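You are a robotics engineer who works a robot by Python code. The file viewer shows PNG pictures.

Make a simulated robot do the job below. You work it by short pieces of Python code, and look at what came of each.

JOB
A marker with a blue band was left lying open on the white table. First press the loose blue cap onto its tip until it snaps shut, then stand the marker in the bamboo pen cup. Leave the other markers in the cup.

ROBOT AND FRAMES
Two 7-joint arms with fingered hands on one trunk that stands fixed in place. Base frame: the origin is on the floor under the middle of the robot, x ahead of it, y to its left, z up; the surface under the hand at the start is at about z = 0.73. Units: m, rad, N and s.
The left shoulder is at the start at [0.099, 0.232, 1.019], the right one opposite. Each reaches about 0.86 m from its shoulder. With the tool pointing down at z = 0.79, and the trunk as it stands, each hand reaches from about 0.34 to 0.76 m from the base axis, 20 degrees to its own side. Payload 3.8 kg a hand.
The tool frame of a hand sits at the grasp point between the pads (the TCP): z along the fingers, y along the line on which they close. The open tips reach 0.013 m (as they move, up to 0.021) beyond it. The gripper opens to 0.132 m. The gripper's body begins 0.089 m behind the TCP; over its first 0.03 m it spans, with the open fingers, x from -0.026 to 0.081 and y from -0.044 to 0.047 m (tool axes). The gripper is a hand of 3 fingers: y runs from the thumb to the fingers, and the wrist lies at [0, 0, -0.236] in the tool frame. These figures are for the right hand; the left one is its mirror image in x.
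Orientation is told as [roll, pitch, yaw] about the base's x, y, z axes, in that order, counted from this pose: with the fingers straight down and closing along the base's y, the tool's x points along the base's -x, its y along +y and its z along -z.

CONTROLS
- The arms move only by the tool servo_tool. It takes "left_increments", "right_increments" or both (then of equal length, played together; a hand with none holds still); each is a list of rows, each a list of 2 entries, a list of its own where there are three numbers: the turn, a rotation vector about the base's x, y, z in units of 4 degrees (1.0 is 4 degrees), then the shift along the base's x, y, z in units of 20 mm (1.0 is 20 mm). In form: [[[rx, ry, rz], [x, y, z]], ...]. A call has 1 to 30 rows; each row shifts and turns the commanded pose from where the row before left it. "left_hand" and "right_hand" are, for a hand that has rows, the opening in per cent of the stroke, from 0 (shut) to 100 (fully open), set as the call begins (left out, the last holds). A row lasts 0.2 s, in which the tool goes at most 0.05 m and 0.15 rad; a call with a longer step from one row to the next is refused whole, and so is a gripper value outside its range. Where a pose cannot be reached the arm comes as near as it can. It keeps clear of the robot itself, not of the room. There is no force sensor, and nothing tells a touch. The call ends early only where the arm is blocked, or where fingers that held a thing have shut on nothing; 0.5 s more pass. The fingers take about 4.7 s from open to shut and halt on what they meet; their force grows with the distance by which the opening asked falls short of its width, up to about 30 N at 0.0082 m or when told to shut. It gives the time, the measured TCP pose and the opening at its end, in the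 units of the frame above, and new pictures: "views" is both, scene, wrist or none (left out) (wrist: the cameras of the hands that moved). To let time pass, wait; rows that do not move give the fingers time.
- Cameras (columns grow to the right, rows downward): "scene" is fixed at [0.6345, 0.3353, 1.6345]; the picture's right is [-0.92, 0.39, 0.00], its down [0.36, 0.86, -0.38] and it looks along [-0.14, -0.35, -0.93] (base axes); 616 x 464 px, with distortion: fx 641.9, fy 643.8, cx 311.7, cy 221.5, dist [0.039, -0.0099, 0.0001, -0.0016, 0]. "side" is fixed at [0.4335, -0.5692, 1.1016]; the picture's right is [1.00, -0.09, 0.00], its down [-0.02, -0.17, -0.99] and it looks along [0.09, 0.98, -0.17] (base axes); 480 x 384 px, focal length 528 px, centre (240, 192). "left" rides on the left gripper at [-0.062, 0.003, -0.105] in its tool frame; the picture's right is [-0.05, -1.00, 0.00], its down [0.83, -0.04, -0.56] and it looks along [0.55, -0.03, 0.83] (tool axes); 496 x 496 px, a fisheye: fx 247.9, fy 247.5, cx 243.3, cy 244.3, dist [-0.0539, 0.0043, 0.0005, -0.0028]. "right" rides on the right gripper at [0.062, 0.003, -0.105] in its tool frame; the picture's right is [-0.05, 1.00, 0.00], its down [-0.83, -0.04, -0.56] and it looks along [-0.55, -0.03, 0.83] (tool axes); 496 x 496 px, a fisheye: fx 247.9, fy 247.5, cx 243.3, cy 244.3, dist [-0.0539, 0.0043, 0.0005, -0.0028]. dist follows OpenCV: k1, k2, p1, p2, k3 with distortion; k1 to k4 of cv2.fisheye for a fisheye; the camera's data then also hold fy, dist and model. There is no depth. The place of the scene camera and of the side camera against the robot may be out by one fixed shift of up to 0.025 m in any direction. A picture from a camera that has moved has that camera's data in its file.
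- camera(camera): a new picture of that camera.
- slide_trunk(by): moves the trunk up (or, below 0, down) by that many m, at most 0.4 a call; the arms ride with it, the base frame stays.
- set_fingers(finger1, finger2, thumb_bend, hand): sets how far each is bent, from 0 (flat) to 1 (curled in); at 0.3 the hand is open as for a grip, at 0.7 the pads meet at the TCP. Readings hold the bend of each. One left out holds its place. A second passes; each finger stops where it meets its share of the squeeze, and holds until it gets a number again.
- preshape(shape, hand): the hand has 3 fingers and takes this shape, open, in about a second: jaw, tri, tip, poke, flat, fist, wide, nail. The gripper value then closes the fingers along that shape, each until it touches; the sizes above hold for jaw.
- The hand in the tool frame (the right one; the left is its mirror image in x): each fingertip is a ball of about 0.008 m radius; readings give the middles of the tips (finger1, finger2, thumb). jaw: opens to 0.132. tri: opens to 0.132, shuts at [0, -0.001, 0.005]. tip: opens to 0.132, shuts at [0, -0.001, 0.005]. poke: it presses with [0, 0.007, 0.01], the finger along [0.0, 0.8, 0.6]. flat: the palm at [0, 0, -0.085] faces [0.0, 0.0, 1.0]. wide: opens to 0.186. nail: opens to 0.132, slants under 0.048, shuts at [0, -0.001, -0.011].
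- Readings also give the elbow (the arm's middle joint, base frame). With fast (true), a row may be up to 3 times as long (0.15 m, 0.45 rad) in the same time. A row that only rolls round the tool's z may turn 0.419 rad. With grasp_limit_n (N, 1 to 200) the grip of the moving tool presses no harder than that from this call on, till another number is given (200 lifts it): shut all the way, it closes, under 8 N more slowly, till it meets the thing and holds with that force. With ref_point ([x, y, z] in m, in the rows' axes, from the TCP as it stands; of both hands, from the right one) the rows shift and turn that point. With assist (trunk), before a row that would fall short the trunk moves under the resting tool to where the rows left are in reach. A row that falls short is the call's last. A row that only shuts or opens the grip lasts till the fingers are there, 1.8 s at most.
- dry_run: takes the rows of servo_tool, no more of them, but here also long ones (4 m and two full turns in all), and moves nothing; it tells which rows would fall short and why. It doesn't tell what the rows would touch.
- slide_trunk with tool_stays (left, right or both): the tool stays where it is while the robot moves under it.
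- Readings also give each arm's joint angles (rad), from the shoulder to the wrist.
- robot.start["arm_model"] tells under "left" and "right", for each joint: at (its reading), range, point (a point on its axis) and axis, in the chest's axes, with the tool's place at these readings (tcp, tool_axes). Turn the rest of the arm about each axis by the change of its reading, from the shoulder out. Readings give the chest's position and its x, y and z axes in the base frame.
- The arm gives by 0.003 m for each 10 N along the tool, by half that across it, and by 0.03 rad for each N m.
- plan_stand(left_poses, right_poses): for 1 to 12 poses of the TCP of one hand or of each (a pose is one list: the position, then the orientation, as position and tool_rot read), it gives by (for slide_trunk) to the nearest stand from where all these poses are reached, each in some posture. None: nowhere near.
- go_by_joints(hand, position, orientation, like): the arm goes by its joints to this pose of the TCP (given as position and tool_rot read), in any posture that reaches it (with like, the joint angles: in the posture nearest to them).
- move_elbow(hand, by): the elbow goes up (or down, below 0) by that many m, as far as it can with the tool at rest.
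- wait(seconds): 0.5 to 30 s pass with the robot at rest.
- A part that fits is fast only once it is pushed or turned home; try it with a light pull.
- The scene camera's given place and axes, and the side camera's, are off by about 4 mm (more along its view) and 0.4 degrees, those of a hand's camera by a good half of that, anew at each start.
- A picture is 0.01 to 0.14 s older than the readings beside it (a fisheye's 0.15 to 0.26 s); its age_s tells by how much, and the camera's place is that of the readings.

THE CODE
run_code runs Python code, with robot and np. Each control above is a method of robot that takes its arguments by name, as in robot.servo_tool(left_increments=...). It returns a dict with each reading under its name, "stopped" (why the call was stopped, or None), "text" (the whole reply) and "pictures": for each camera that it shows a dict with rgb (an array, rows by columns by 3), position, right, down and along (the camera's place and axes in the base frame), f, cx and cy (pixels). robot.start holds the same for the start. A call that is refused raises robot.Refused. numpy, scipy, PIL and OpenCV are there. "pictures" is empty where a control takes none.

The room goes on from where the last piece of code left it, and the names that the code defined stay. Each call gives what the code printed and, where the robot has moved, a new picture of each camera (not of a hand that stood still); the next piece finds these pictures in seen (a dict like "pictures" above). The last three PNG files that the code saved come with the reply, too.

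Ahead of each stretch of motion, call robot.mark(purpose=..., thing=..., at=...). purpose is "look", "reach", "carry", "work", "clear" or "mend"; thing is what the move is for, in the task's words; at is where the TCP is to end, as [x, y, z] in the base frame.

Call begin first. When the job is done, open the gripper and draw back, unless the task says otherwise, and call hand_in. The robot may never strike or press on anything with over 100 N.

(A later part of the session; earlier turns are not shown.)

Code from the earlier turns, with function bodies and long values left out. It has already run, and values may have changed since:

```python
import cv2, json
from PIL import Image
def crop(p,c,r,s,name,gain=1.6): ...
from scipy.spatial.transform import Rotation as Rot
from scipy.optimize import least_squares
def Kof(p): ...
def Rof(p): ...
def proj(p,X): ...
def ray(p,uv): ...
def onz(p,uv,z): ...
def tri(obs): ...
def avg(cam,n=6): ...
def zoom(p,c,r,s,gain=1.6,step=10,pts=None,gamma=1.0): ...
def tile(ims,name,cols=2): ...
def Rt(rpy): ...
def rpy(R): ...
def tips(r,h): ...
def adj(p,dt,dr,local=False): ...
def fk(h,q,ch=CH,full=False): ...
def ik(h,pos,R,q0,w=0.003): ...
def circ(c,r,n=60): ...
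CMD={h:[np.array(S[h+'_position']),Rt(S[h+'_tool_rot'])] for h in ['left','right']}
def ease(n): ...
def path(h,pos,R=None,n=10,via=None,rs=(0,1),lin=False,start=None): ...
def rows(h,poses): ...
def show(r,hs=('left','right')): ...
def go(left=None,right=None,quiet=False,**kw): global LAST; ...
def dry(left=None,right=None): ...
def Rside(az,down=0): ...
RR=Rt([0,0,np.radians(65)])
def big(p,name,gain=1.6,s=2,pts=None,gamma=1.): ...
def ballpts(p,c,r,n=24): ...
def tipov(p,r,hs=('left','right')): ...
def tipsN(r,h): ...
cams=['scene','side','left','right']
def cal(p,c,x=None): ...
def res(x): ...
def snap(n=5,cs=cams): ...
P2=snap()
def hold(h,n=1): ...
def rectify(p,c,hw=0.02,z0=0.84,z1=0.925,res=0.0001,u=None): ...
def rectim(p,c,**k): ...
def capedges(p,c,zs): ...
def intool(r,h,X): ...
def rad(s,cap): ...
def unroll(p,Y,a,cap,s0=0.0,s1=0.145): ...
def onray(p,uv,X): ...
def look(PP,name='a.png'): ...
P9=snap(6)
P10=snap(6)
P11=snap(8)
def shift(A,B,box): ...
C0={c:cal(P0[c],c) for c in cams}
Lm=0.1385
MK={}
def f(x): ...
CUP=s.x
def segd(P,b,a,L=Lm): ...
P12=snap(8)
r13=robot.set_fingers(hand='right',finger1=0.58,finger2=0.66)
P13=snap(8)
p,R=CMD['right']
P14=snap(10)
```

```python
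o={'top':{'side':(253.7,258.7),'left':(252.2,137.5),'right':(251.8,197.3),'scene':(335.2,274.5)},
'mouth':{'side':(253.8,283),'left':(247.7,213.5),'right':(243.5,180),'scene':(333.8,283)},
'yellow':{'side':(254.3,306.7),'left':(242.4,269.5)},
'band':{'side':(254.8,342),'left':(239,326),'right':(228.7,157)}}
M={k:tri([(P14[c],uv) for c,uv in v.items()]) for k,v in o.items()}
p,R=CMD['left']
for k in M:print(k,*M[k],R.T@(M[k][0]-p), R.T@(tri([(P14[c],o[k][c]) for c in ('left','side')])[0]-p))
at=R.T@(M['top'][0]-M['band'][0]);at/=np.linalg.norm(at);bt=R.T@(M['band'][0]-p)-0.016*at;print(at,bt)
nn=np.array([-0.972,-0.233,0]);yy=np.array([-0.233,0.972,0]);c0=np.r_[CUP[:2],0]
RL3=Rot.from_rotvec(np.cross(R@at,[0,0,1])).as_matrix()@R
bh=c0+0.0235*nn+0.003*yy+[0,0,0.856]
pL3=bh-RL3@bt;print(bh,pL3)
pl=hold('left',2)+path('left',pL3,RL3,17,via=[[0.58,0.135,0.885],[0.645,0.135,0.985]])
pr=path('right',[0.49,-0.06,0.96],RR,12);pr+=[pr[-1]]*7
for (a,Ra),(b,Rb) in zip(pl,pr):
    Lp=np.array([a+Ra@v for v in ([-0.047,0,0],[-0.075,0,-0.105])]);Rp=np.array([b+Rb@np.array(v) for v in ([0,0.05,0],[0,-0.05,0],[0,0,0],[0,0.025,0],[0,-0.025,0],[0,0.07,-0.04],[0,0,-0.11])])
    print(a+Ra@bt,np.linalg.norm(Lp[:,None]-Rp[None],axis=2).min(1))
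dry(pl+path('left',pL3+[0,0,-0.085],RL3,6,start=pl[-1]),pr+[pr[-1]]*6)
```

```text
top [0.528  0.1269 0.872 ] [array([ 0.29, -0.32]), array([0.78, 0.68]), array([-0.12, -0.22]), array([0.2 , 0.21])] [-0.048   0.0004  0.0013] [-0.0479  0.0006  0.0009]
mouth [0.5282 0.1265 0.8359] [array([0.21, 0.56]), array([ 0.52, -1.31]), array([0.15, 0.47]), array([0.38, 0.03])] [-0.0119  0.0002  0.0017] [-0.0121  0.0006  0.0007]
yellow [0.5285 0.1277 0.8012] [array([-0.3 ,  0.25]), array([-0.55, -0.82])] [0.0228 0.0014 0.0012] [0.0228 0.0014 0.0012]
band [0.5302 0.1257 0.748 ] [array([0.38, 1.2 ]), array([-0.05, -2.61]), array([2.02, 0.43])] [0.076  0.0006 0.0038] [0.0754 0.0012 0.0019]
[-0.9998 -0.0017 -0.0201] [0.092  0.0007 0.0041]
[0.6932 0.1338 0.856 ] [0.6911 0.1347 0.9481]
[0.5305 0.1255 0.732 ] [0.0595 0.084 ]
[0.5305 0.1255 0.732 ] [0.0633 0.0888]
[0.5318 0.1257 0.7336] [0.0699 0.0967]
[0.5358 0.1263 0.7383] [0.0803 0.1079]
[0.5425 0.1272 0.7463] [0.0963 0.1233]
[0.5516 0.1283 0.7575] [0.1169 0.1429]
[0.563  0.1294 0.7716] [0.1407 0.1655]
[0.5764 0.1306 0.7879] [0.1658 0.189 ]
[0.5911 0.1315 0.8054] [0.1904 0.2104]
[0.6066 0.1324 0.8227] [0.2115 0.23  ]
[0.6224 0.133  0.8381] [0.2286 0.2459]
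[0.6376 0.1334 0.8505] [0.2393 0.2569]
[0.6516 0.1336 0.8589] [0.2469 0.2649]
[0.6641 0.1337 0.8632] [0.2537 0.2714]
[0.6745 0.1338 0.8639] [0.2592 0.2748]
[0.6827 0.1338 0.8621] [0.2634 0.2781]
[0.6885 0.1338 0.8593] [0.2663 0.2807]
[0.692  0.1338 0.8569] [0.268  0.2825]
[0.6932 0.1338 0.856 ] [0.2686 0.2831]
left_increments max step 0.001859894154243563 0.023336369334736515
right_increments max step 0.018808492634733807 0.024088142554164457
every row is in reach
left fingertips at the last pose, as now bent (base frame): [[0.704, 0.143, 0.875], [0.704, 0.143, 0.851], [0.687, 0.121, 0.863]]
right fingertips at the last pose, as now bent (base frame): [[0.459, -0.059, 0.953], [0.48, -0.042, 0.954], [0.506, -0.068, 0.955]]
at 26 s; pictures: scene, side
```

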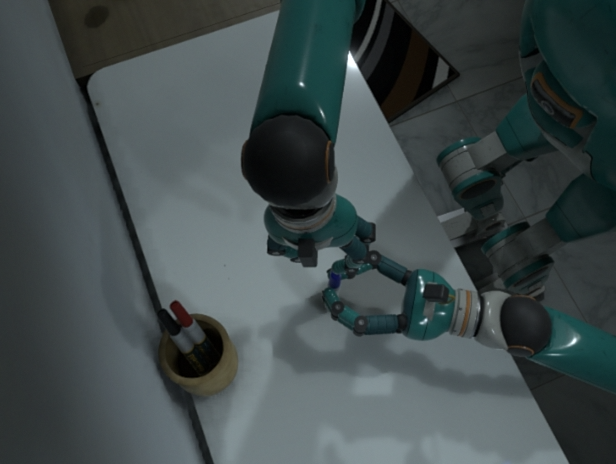

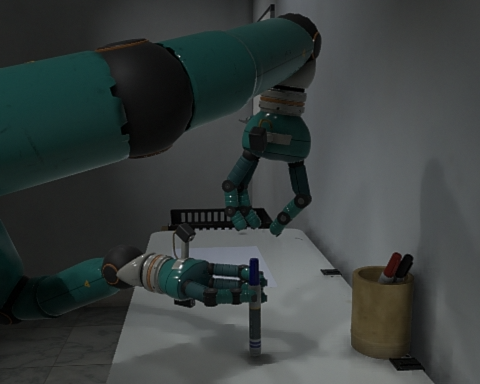

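```python
robot.mark(purpose='carry',thing='capped marker, into the bamboo pen cup',at=[float(a) for a in pL3+[0,0,-0.084]])
r15=go(pl,pr,right_hand=100)
P15=snap(10)
def mkpts(b,a,ss=(0,0.016,0.0692,0.1026,0.1385)):
    u=np.cross(a,[1,0,0]);u/=np.linalg.norm(u);v=np.cross(a,u);t=np.linspace(0,2*np.pi,16,endpoint=False)
    return np.concatenate([b+s*a+rad(s,True)*(np.outer(np.cos(t),u)+np.outer(np.sin(t),v)) for s in ss])
def cuplook(PP,name='a.png',ov=True):
    p,R=CMD['left'];X=np.r_[mkpts(p+R@bt,R@at,(0,0.1385)),circ(CUP[:3],CUP[3])];c=np.r_[CUP[:2],0.86]+[-0.015,0,0]
    ims=[]
    for cam,r_,s_ in [('scene',57,7),('side',57,7),('left',100,4),('right',40,10)]:
        ims.append(zoom(PP[cam],proj(PP[cam],c)[0],r_,s_,gamma=.6,pts=proj(PP[cam],X) if ov else None))
    tile(ims,name)
cuplook(P15)
```

```text
t 30.4 stopped None chest [0.0541, -0.0004, 1.0023]
left [0.6916, 0.1329, 0.9477] [-0.012, -1.552, -0.6] err [ 0.0005 -0.0018 -0.0004] [ 0.0004 -0.0019 -0.0011] w 0.0141 
   tips [[-0.0122, 0.0144, 0.0052], [0.012, 0.0138, 0.0053], [-0.0004, -0.0139, 0.004]] [0.67, 0.66, 0.66] 
   q [1.08, 0.74, -0.084, 1.904, -2.302, 0.667, -1.522] elbow [0.2855, 0.402, 0.7886]
right [0.489, -0.0605, 0.9596] [0.003, 0.001, 1.134] err [-0.001  -0.0005 -0.0004] [ 0.0004  0.0031 -0.0005] w 0.1315 
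   tips [[0.012, 0.0739, 0.0055], [-0.0122, 0.0743, 0.0052], [0.0, -0.0751, 0.004]] [0.3, 0.3, 0.28] 
   q [2.37, 0.929, -1.222, 1.656, 1.922, -1.792, -1.393] elbow [0.3887, -0.3309, 1.1215]
at 30 s; pictures: scene, right, left, side, a.png
```

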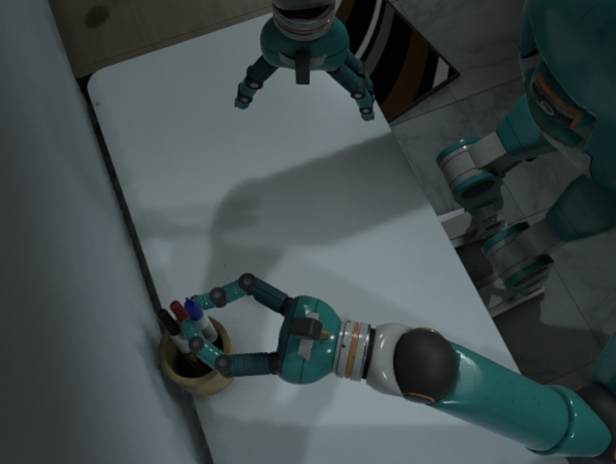

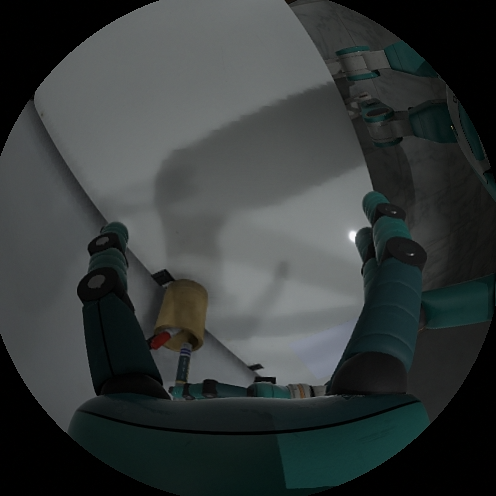

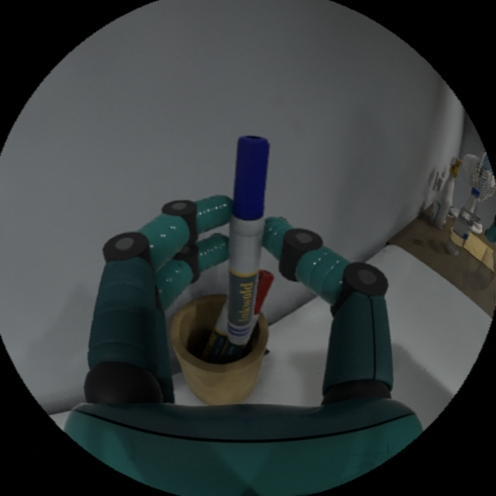

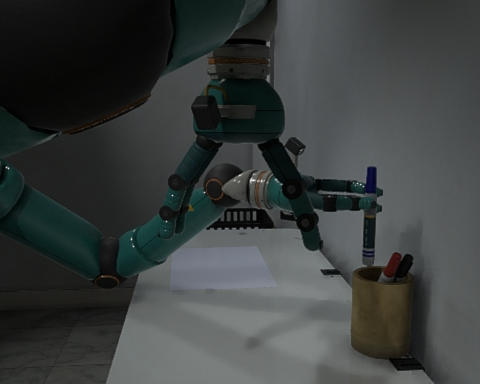

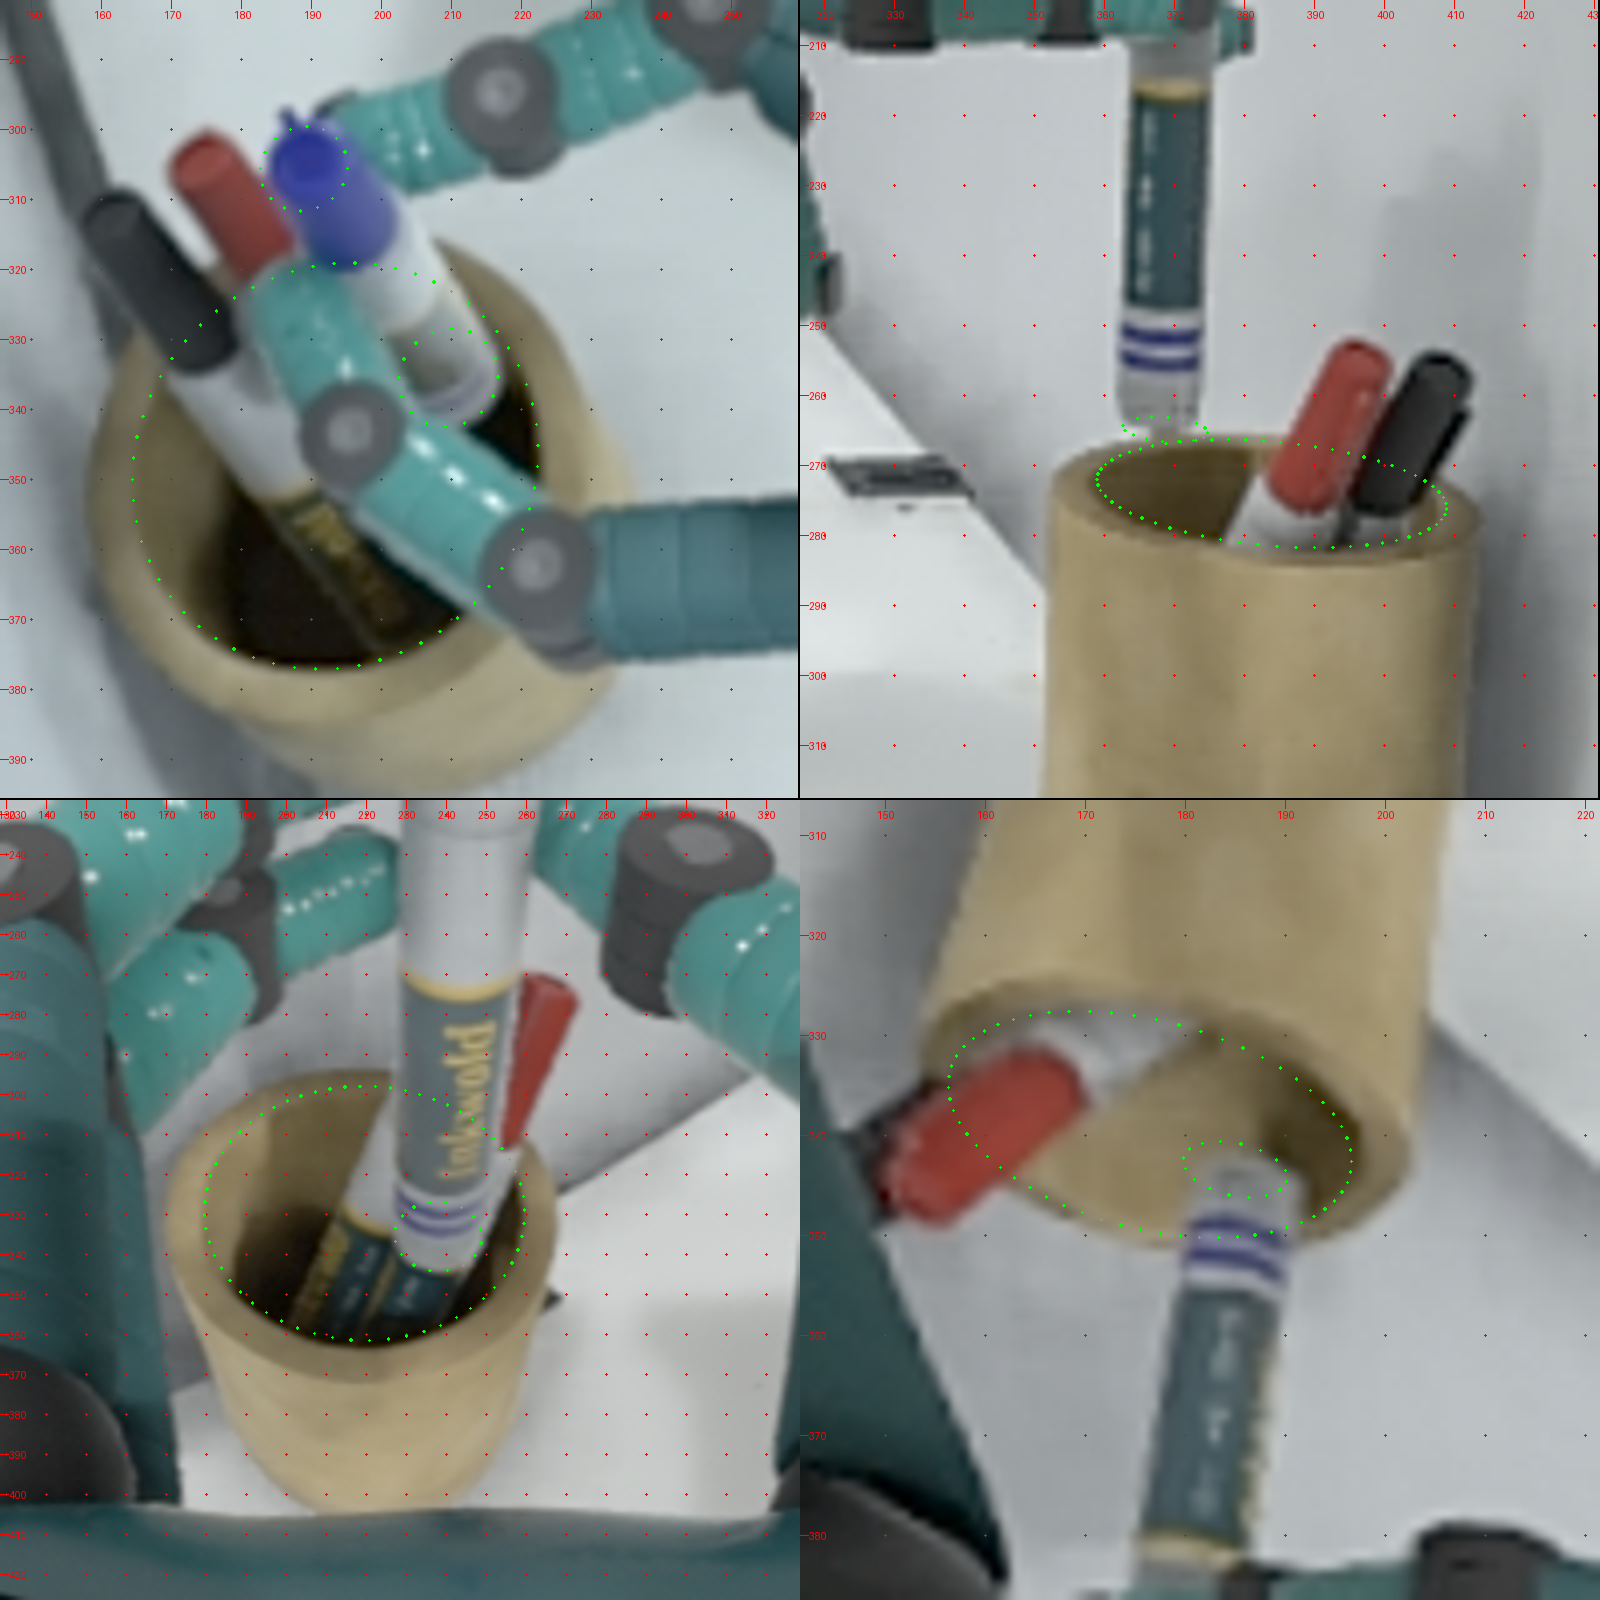

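```python
p,R=CMD['left']
t1=p+0.0012*nn+[0,0,-0.055]
r16=go(left=path('left',t1,R,10,via=[p+0.0010*nn+[0,0,-0.025]]))
P16=snap(8);cuplook(P16)
tile([zoom(P16['side'],(130,260),80,5,gamma=.6),zoom(P16['left'],(240,240),133,3,gamma=.6)],'b.png')
```

```text
time_s: 32.5
left_position: [0.6905, 0.1342, 0.8971]
left_tool_rot: [-0.018, -1.552, -0.594]
left_grip_width: 0.0
left_shape: jaw
left_bend: [0.71, 0.71, 0.7]
left_fingertips: [[-0.011, 0.0054, 0.0046], [0.0121, 0.0051, 0.0048], [0.0001, -0.0056, 0.0044]]
left_joint angles: [0.993, 0.719, -0.126, 1.866, -2.295, 0.543, -1.593]
left_elbow: [0.2652, 0.4059, 0.7713]
right_position: [0.489, -0.0606, 0.9596]
right_tool_rot: [0.003, 0.001, 1.134]
right_grip_width: 0.1315
right_shape: jaw
right_bend: [0.3, 0.3, 0.28]
right_fingertips: [[0.012, 0.0739, 0.0055], [-0.0122, 0.0743, 0.0052], [0.0, -0.0751, 0.004]]
right_joint angles: [2.37, 0.929, -1.222, 1.656, 1.922, -1.792, -1.393]
right_elbow: [0.3884, -0.3333, 1.1241]
left joints allow a turn about the tool's z of: [2.269, -6.109]
trunk travel left (down, up): [-0.301, 0.18]
chest position: [0.054, -0.0004, 1.0023]
chest axes: [[0.8439, 0.0, -0.5364], [0.0, 1.0, 0.0], [0.5364, 0.0, 0.8439]]
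stopped in row 9 (left hand): the held thing left the tool; the commanded pose is now the measured one
t 32.5 stopped stopped in row 9 (left hand): the held thing left the tool; the commanded pose is now the measured one chest [0.054, -0.0004, 1.0023]
left [0.6905, 0.1342, 0.8971] [-0.018, -1.552, -0.594] err [ 0.0006 -0.0002  0.004 ] [ 0.0003 -0.0018 -0.0011] w 0.0 
   tips [[-0.011, 0.0054, 0.0046], [0.0121, 0.0051, 0.0048], [0.0001, -0.0056, 0.0044]] [0.71, 0.71, 0.7] 
   q [0.993, 0.719, -0.126, 1.866, -2.295, 0.543, -1.593] elbow [0.2652, 0.4059, 0.7713]
at 32 s; pictures: scene, left, side, a.png, b.png
```

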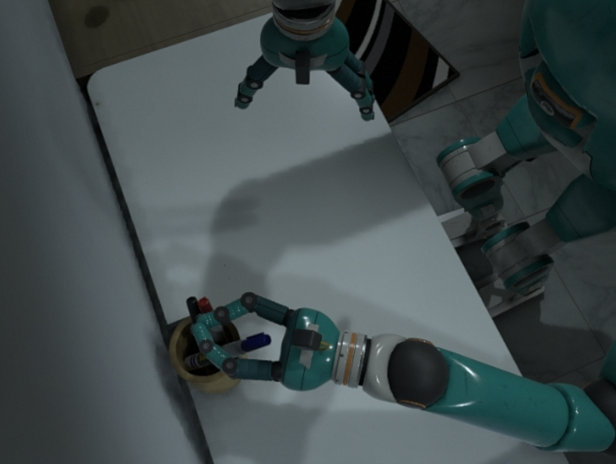

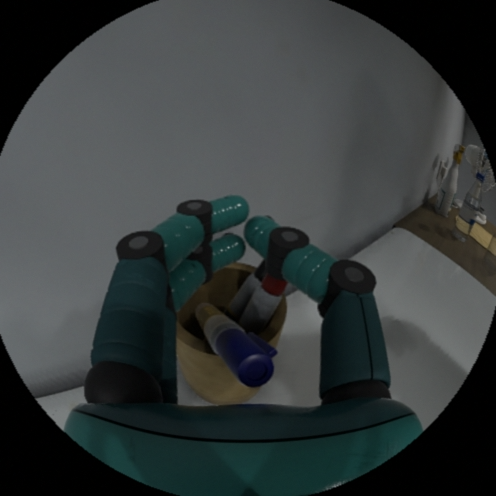

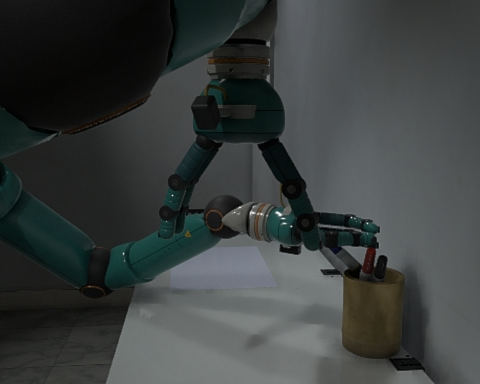

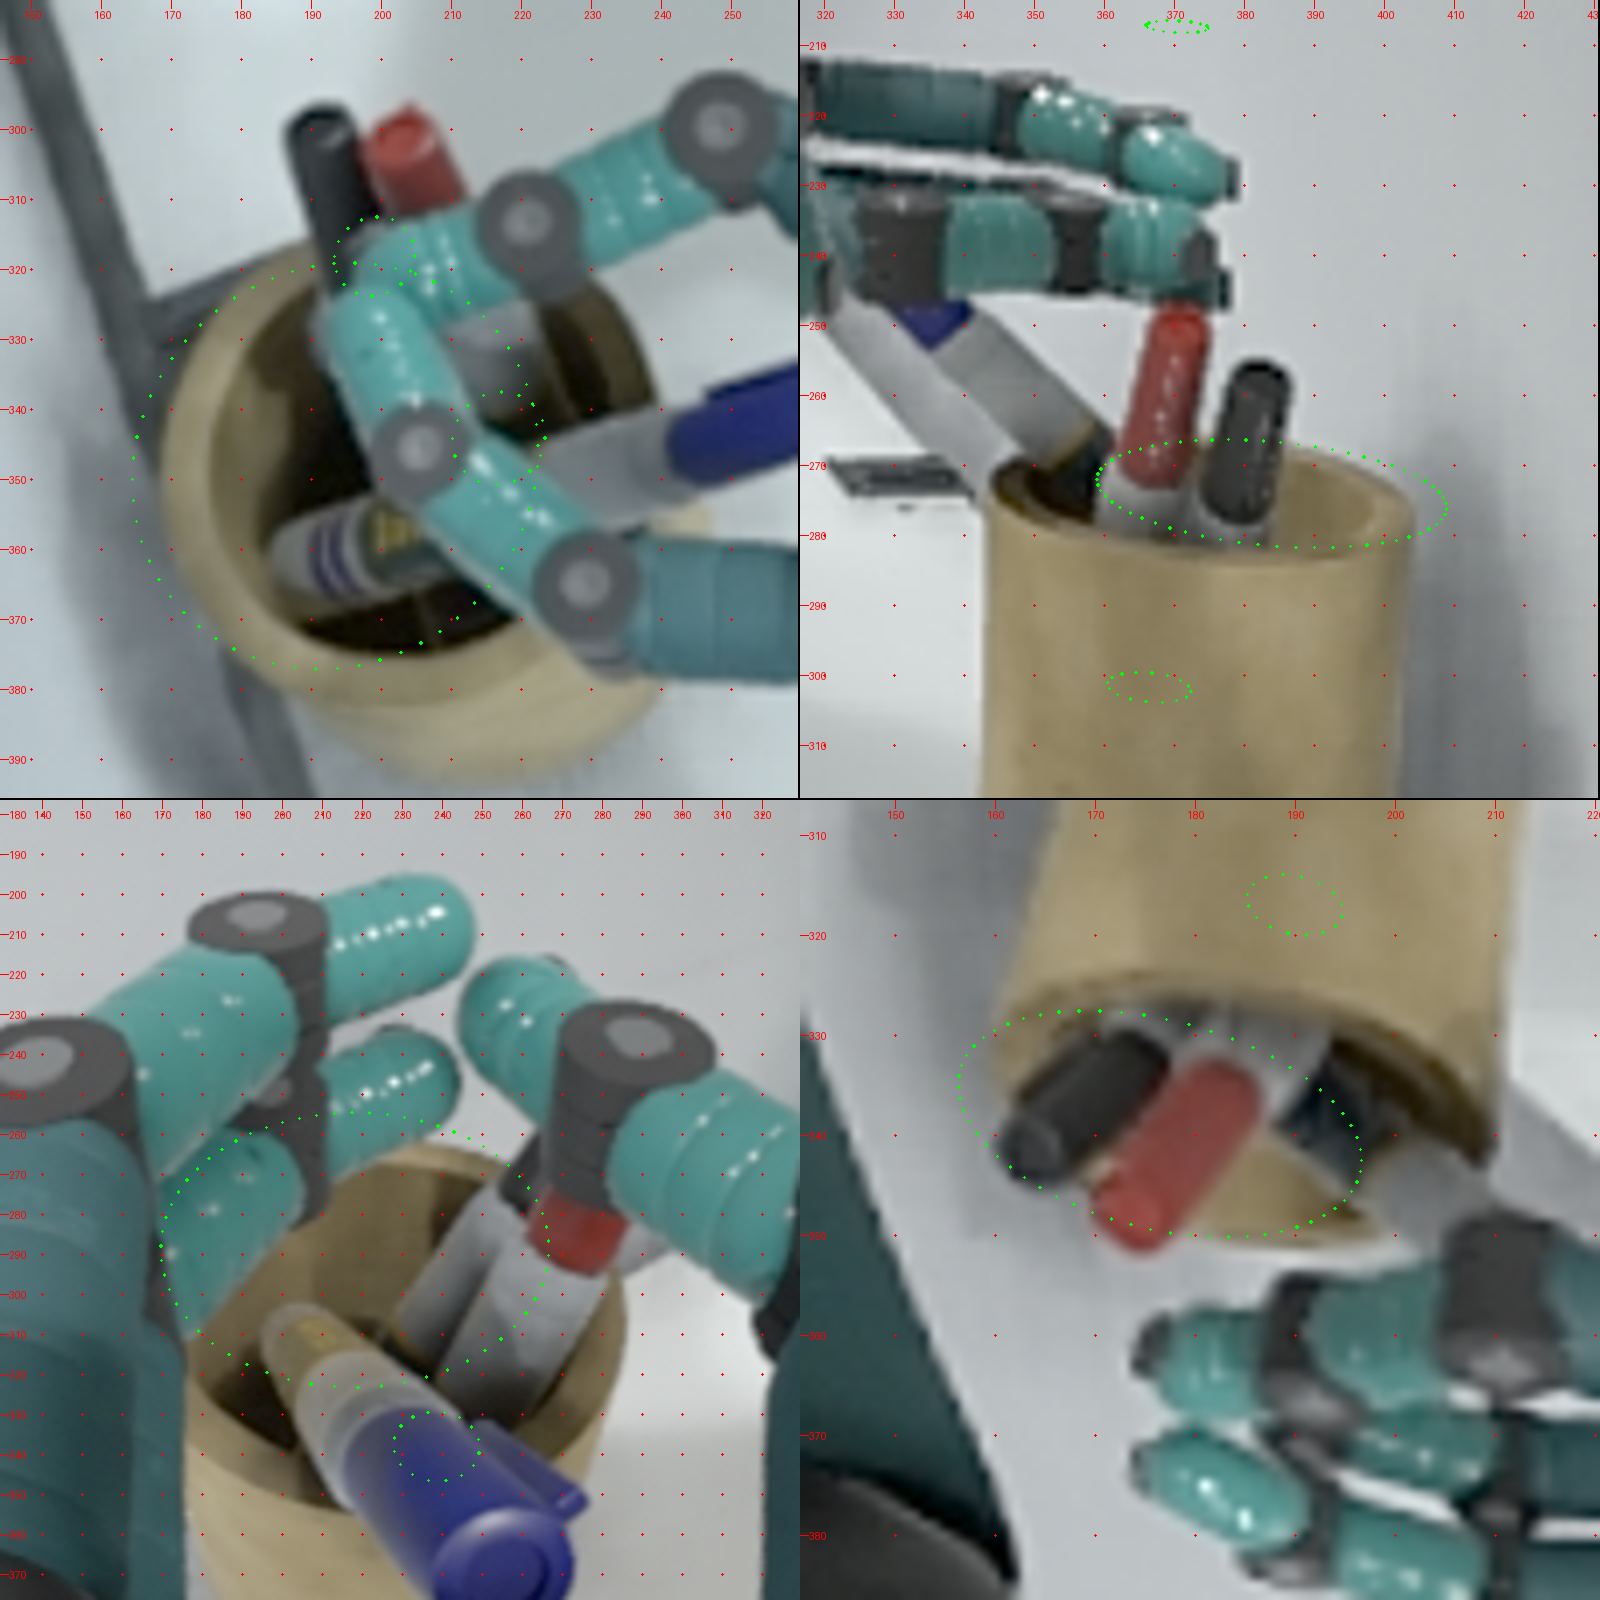

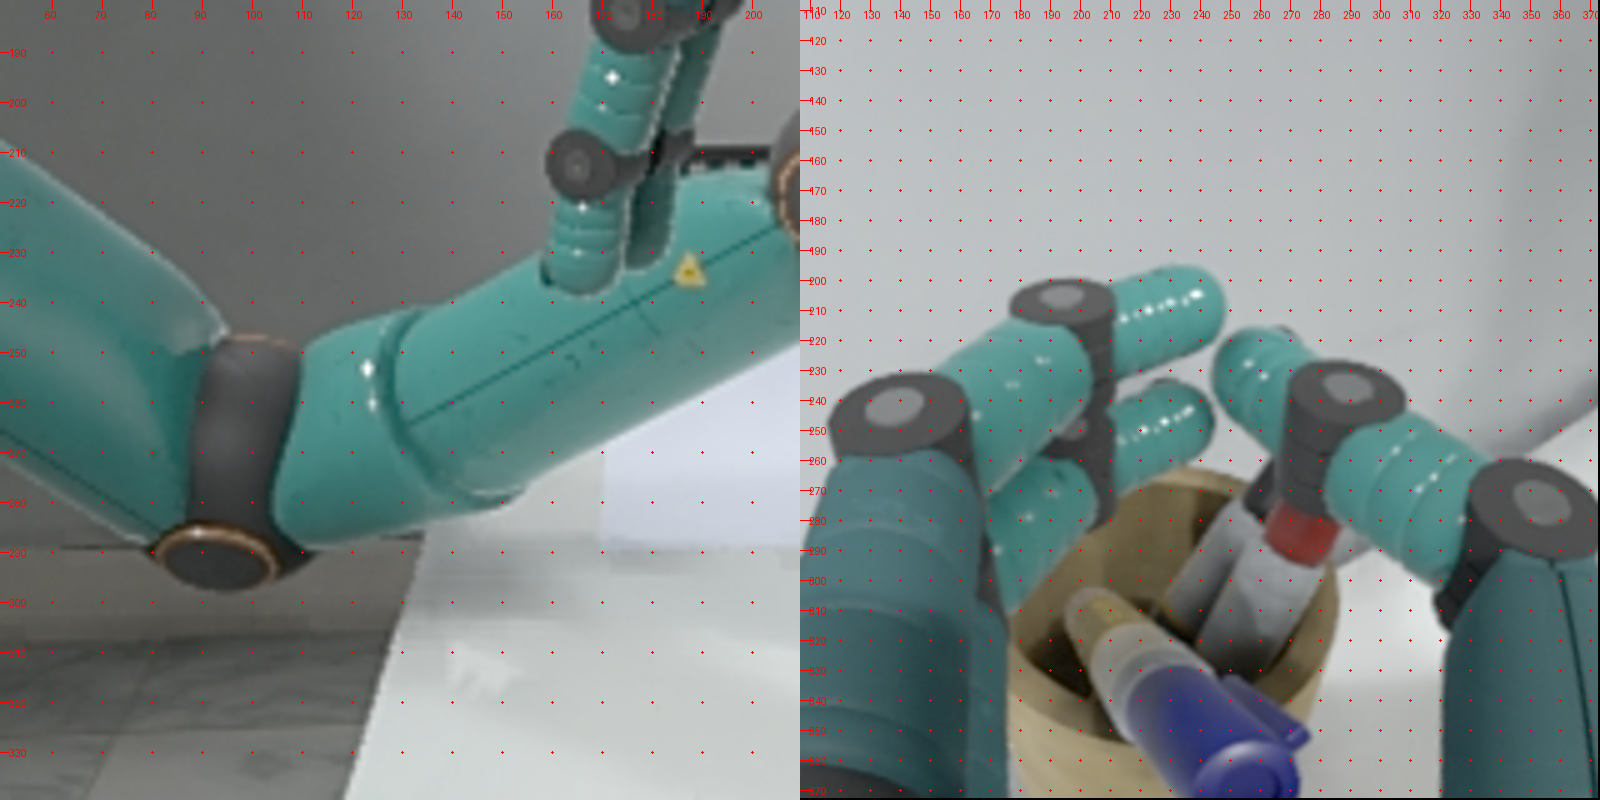

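```python
import time; time.sleep(1.0)
P17=snap(12)
zoom(P17['scene'],(220,340),64,9,gain=1.8,gamma=.5).save('a.png')
tile([zoom(P17['side'],(362,275),50,8,gamma=.6),zoom(P17['right'],(190,335),40,10,gamma=.6)],'b.png')
zoom(P17['left'],(232,325),80,7,gamma=.5).save('c.png')
```

```text
at 32 s; pictures: a.png, b.png, c.png
```

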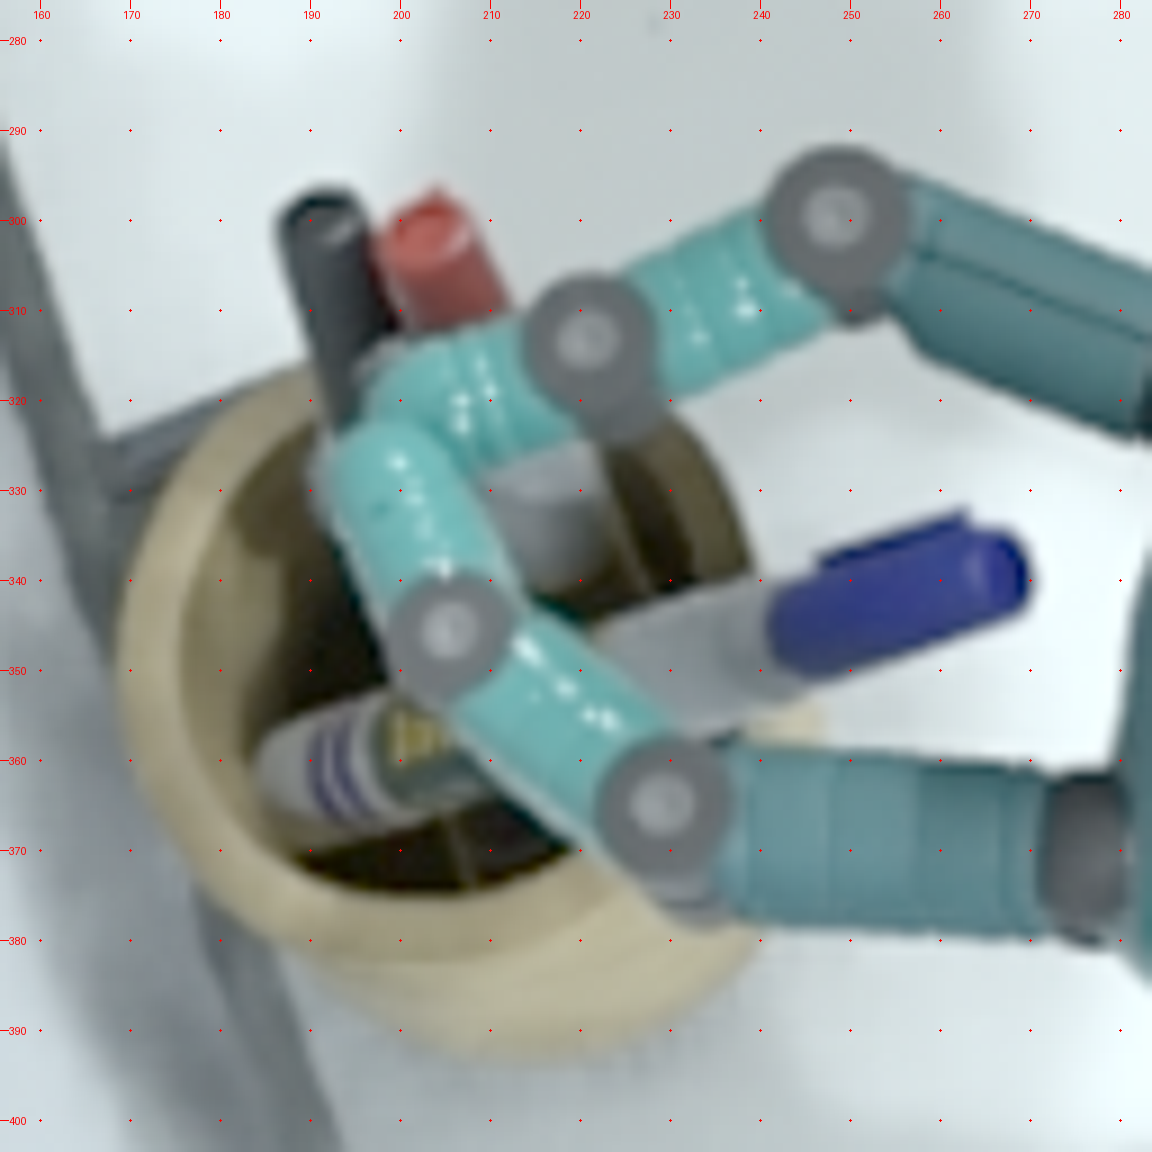

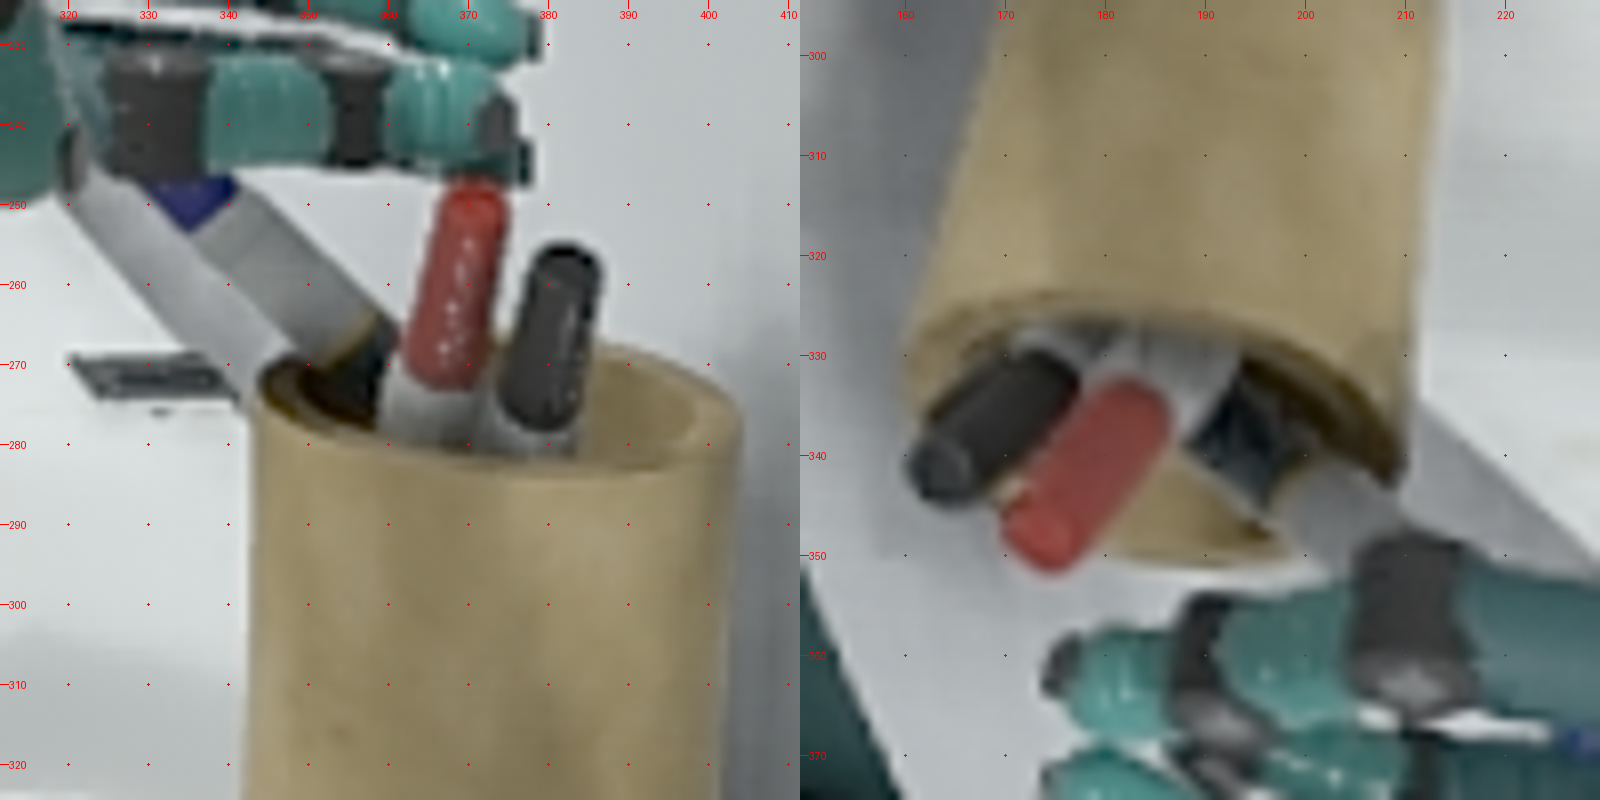

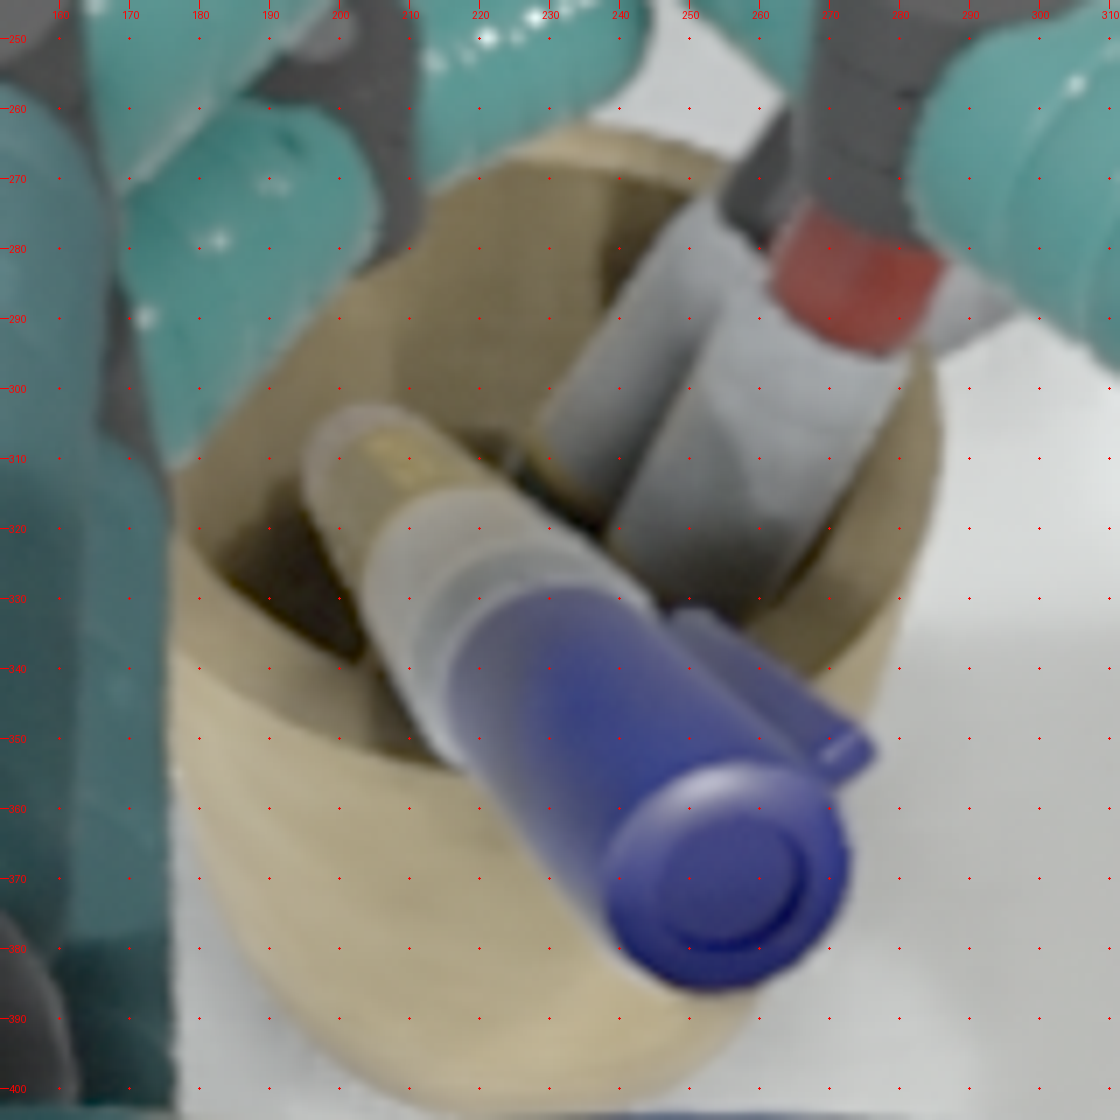

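```python
CMD['left']=[np.array(r16['left_position']),Rt(r16['left_tool_rot'])]
MK0=dict(MK);CUP0=CUP.copy()
def fitmk(ob,x0):
    def f(x):
        a=np.array([x[3],x[4],1]);a/=np.linalg.norm(a)
        return np.concatenate([(proj(p,x[:3]+s_*a)[0]-uv)*np.linalg.norm(x[:3]+s_*a-p['position'])/p['f']*1000 for s_,p,uv in ob])
    s=least_squares(f,x0,x_scale=[.001,.001,.001,.01,.01]);a=np.r_[s.x[3:],1];a/=np.linalg.norm(a)
    print('butt',s.x[:3],'axis',a,'tilt',round(np.degrees(np.arccos(a[2])),1),'top',s.x[:3]+Lm*a,'\n  res mm',np.round(s.fun,1));return s.x[:3],a
def fitrim(RIM,x0):
    def f(x):
        o=[]
        for p,k,uv in RIM:
            pp=proj(p,circ(x[:3],(0.0346,0.0426)[k],720));d=np.linalg.norm(pp-uv,axis=1);i=d.argmin();t=pp[(i+1)%720]-pp[i-1];t/=np.linalg.norm(t);e=np.array(uv)-pp[i];o.append(t[0]*e[1]-t[1]*e[0])
        return np.array(o)
    s=least_squares(f,x0,x_scale=.001,diff_step=1e-5);print('cup',s.x,np.round(s.fun,1));return np.r_[s.x,0.0346,0.0426]
sc,sd,lf,rt=[P17[c] for c in cams]
CUP=fitrim([(sc,0,(175.6,348)),(sc,0,(201,375)),(sc,0,(183,329)),(sc,0,(183,367)),(sc,0,(232.5,338)),(sc,0,(216,371.5)),(sc,1,(168.6,350)),(sc,1,(239,338)),(sc,1,(180,323)),(sd,1,(343.3,273)),(sd,1,(404.3,277)),(sd,0,(398.5,277)),(sd,0,(380,282)),(sd,1,(380,284)),(lf,1,(286.2,307)),(lf,1,(235,262)),(lf,0,(230,267.5)),(lf,0,(195,336)),(lf,1,(210,354)),(lf,0,(276,315)),(rt,1,(159.5,332)),(rt,1,(210,340))],[0.703,0.137,0.84])
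MK={}
MK['blue']=fitmk([(Lm,sc,(266,339.2)),(Lm,lf,(255.5,370)),(Lm,rt,(229.5,368.5)),(0.1026,sc,(245,345.3)),(0.1026,sd,(338,249.8)),(0.1026,lf,(232,344)),(0.0692,sc,(226,351)),(0.0692,sd,(355,267.5)),(0.0692,lf,(219,329.5)),(0.0692,rt,(199,343)),(0.016,sc,(196.5,360)),(0,lf,(205,312.5))],[0.73,0.15,0.795,-1,0])
MK['red']=fitmk([(Lm,sc,(203,302)),(Lm,sd,(370.8,249.5)),(Lm,rt,(173.7,348.3)),(0.1026,sd,(367.3,269.5)),(0.1026,lf,(272.5,286)),(0.1026,rt,(182.5,335.5)),(0.0692,lf,(250,321)),(0.0692,sc,(218,337.5))],[0.70,0.16,0.77,0,-.5])
MK['black']=fitmk([(Lm,sc,(191.3,300)),(Lm,sd,(382.3,258)),(Lm,rt,(163.3,341.5)),(0.1026,sd,(378.8,274.5)),(0.1026,lf,(263,273)),(0.1026,rt,(173,332)),(0.0692,lf,(237,308)),(0.0,sc,(213,371))],[0.70,0.16,0.765,0,-.5])
for k,(b,a) in MK.items():
    print(k,'butt rel',b[:2]-CUP[:2],np.linalg.norm(b[:2]-CUP[:2]),'at rim',(b+a*(CUP[2]-b[2])/a[2])[:2]-CUP[:2])
    if k in MK0:print('   moved',np.linalg.norm(b+a*Lm/2-MK0[k][0]-MK0[k][1]*Lm/2),np.degrees(np.arccos(a@MK0[k][1])))
print(CUP-CUP0)
X=np.concatenate([mkpts(*MK[k]) for k in MK]+[circ(CUP[:3],CUP[3])])
tile([zoom(sc,(220,340),57,7,gain=2.5,gamma=.5,pts=proj(sc,X)),zoom(sd,(362,275),50,8,gamma=.6,pts=proj(sd,X)),zoom(lf,(232,325),80,5,gamma=.5,pts=proj(lf,X)),zoom(rt,(195,335),44,9,gamma=.6,pts=proj(rt,X))],'a.png')
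best=[]
for dx in np.arange(-0.03,0.0301,0.001):
  for dy in np.arange(-0.03,0.0301,0.001):
    Pz=np.c_[np.full(40,CUP[0]+dx),np.full(40,CUP[1]+dy),np.linspace(0.755,0.9,40)]
    best.append((min(CUP[3]-0.00835-np.hypot(dx,dy),*[segd(Pz,*MK[k]).min()-0.0167 for k in MK0]),dx,dy))
print(np.array(sorted(best,reverse=True)[:5]))
def cuptex(p,C):
    d=p['position'][:2]-C[:2];th=np.radians(np.arange(-180,-50,0.25));z=np.arange(0.835,0.735,-0.0004)
    X=np.stack([C[0]+0.0426*np.cos(th)[None]+0*z[:,None],C[1]+0.0426*np.sin(th)[None]+0*z[:,None],z[:,None]+0*th[None]],-1)
    uv=proj(p,X.reshape(-1,3)).reshape(len(z),len(th),2).astype(np.float32);g=cv2.remap(p['rgb'].mean(2).astype(np.float32),uv[...,0],uv[...,1],cv2.INTER_CUBIC)
    g=g/cv2.GaussianBlur(g,(0,0),25);return Image.fromarray(np.clip(128+(g-1)*1200,0,255).astype(np.uint8))
tile([cuptex(C0['side'],CUP0),cuptex(sd,CUP)],'b.png',1)
```

```text
cup [0.7031 0.1394 0.8391] [ 0.9 -0.1  0.4  0.6 -0.9 -0.7  1.2 -1.2  0.3  0.2 -0.1 -0.1 -0.9 -0.8 -0.9 -0.4  0.1  0.4  1.   2.2 -0.6  0.7]
butt [0.7303 0.1415 0.7992] axis [-0.7038  0.2218  0.6749] tilt 47.6 top [0.6328 0.1723 0.8926] 
  res mm [ 0.9  0.  -0.2 -1.3  0.4 -2.3  0.4  0.4  1.3  1.9 -0.5 -1.6  0.5  0.3  0.7 -0.8 -0.1 -1.4  1.6  1.6  2.3 -0.4  0.5 -0.6]
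butt [0.689  0.1584 0.7613] axis [-0.0355 -0.4097  0.9115] tilt 24.3 top [0.6841 0.1017 0.8875] 
  res mm [ 1.1 -1.   0.2  0.3 -0.8  0.7 -0.   0.2 -1.4  0.6 -0.6  1.  -1.   1.7 -0.7 -1.9]
butt [0.7114 0.1562 0.758 ] axis [-0.1035 -0.4615  0.8811] tilt 28.2 top [0.6971 0.0923 0.88  ] 
  res mm [ 0.6 -0.3  0.3 -1.6 -0.2  1.8  1.4  1.4  0.3  2.3 -1.3  0.4  2.8  0.7 -0.1  1.9]
blue butt rel [0.0272 0.0021] 0.027253800284223282 at rim [-0.0144  0.0153]
red butt rel [-0.0141  0.019 ] 0.02364795309803388 at rim [-0.0171 -0.016 ]
   moved 0.02255269460744059 10.294000366605937
black butt rel [0.0084 0.0168] 0.018732877479877955 at rim [-0.0012 -0.0257]
   moved 0.022025284400644198 13.554522178859745
[-0.0137  0.003  -0.0022  0.     -0.    ]
[[ 0.0025  0.023  -0.006 ]
 [ 0.0023  0.023  -0.005 ]
 [ 0.0022  0.022  -0.009 ]
 [ 0.0022  0.024   0.    ]
 [ 0.0022  0.024  -0.001 ]]
at 32 s; pictures: a.png, b.png
```

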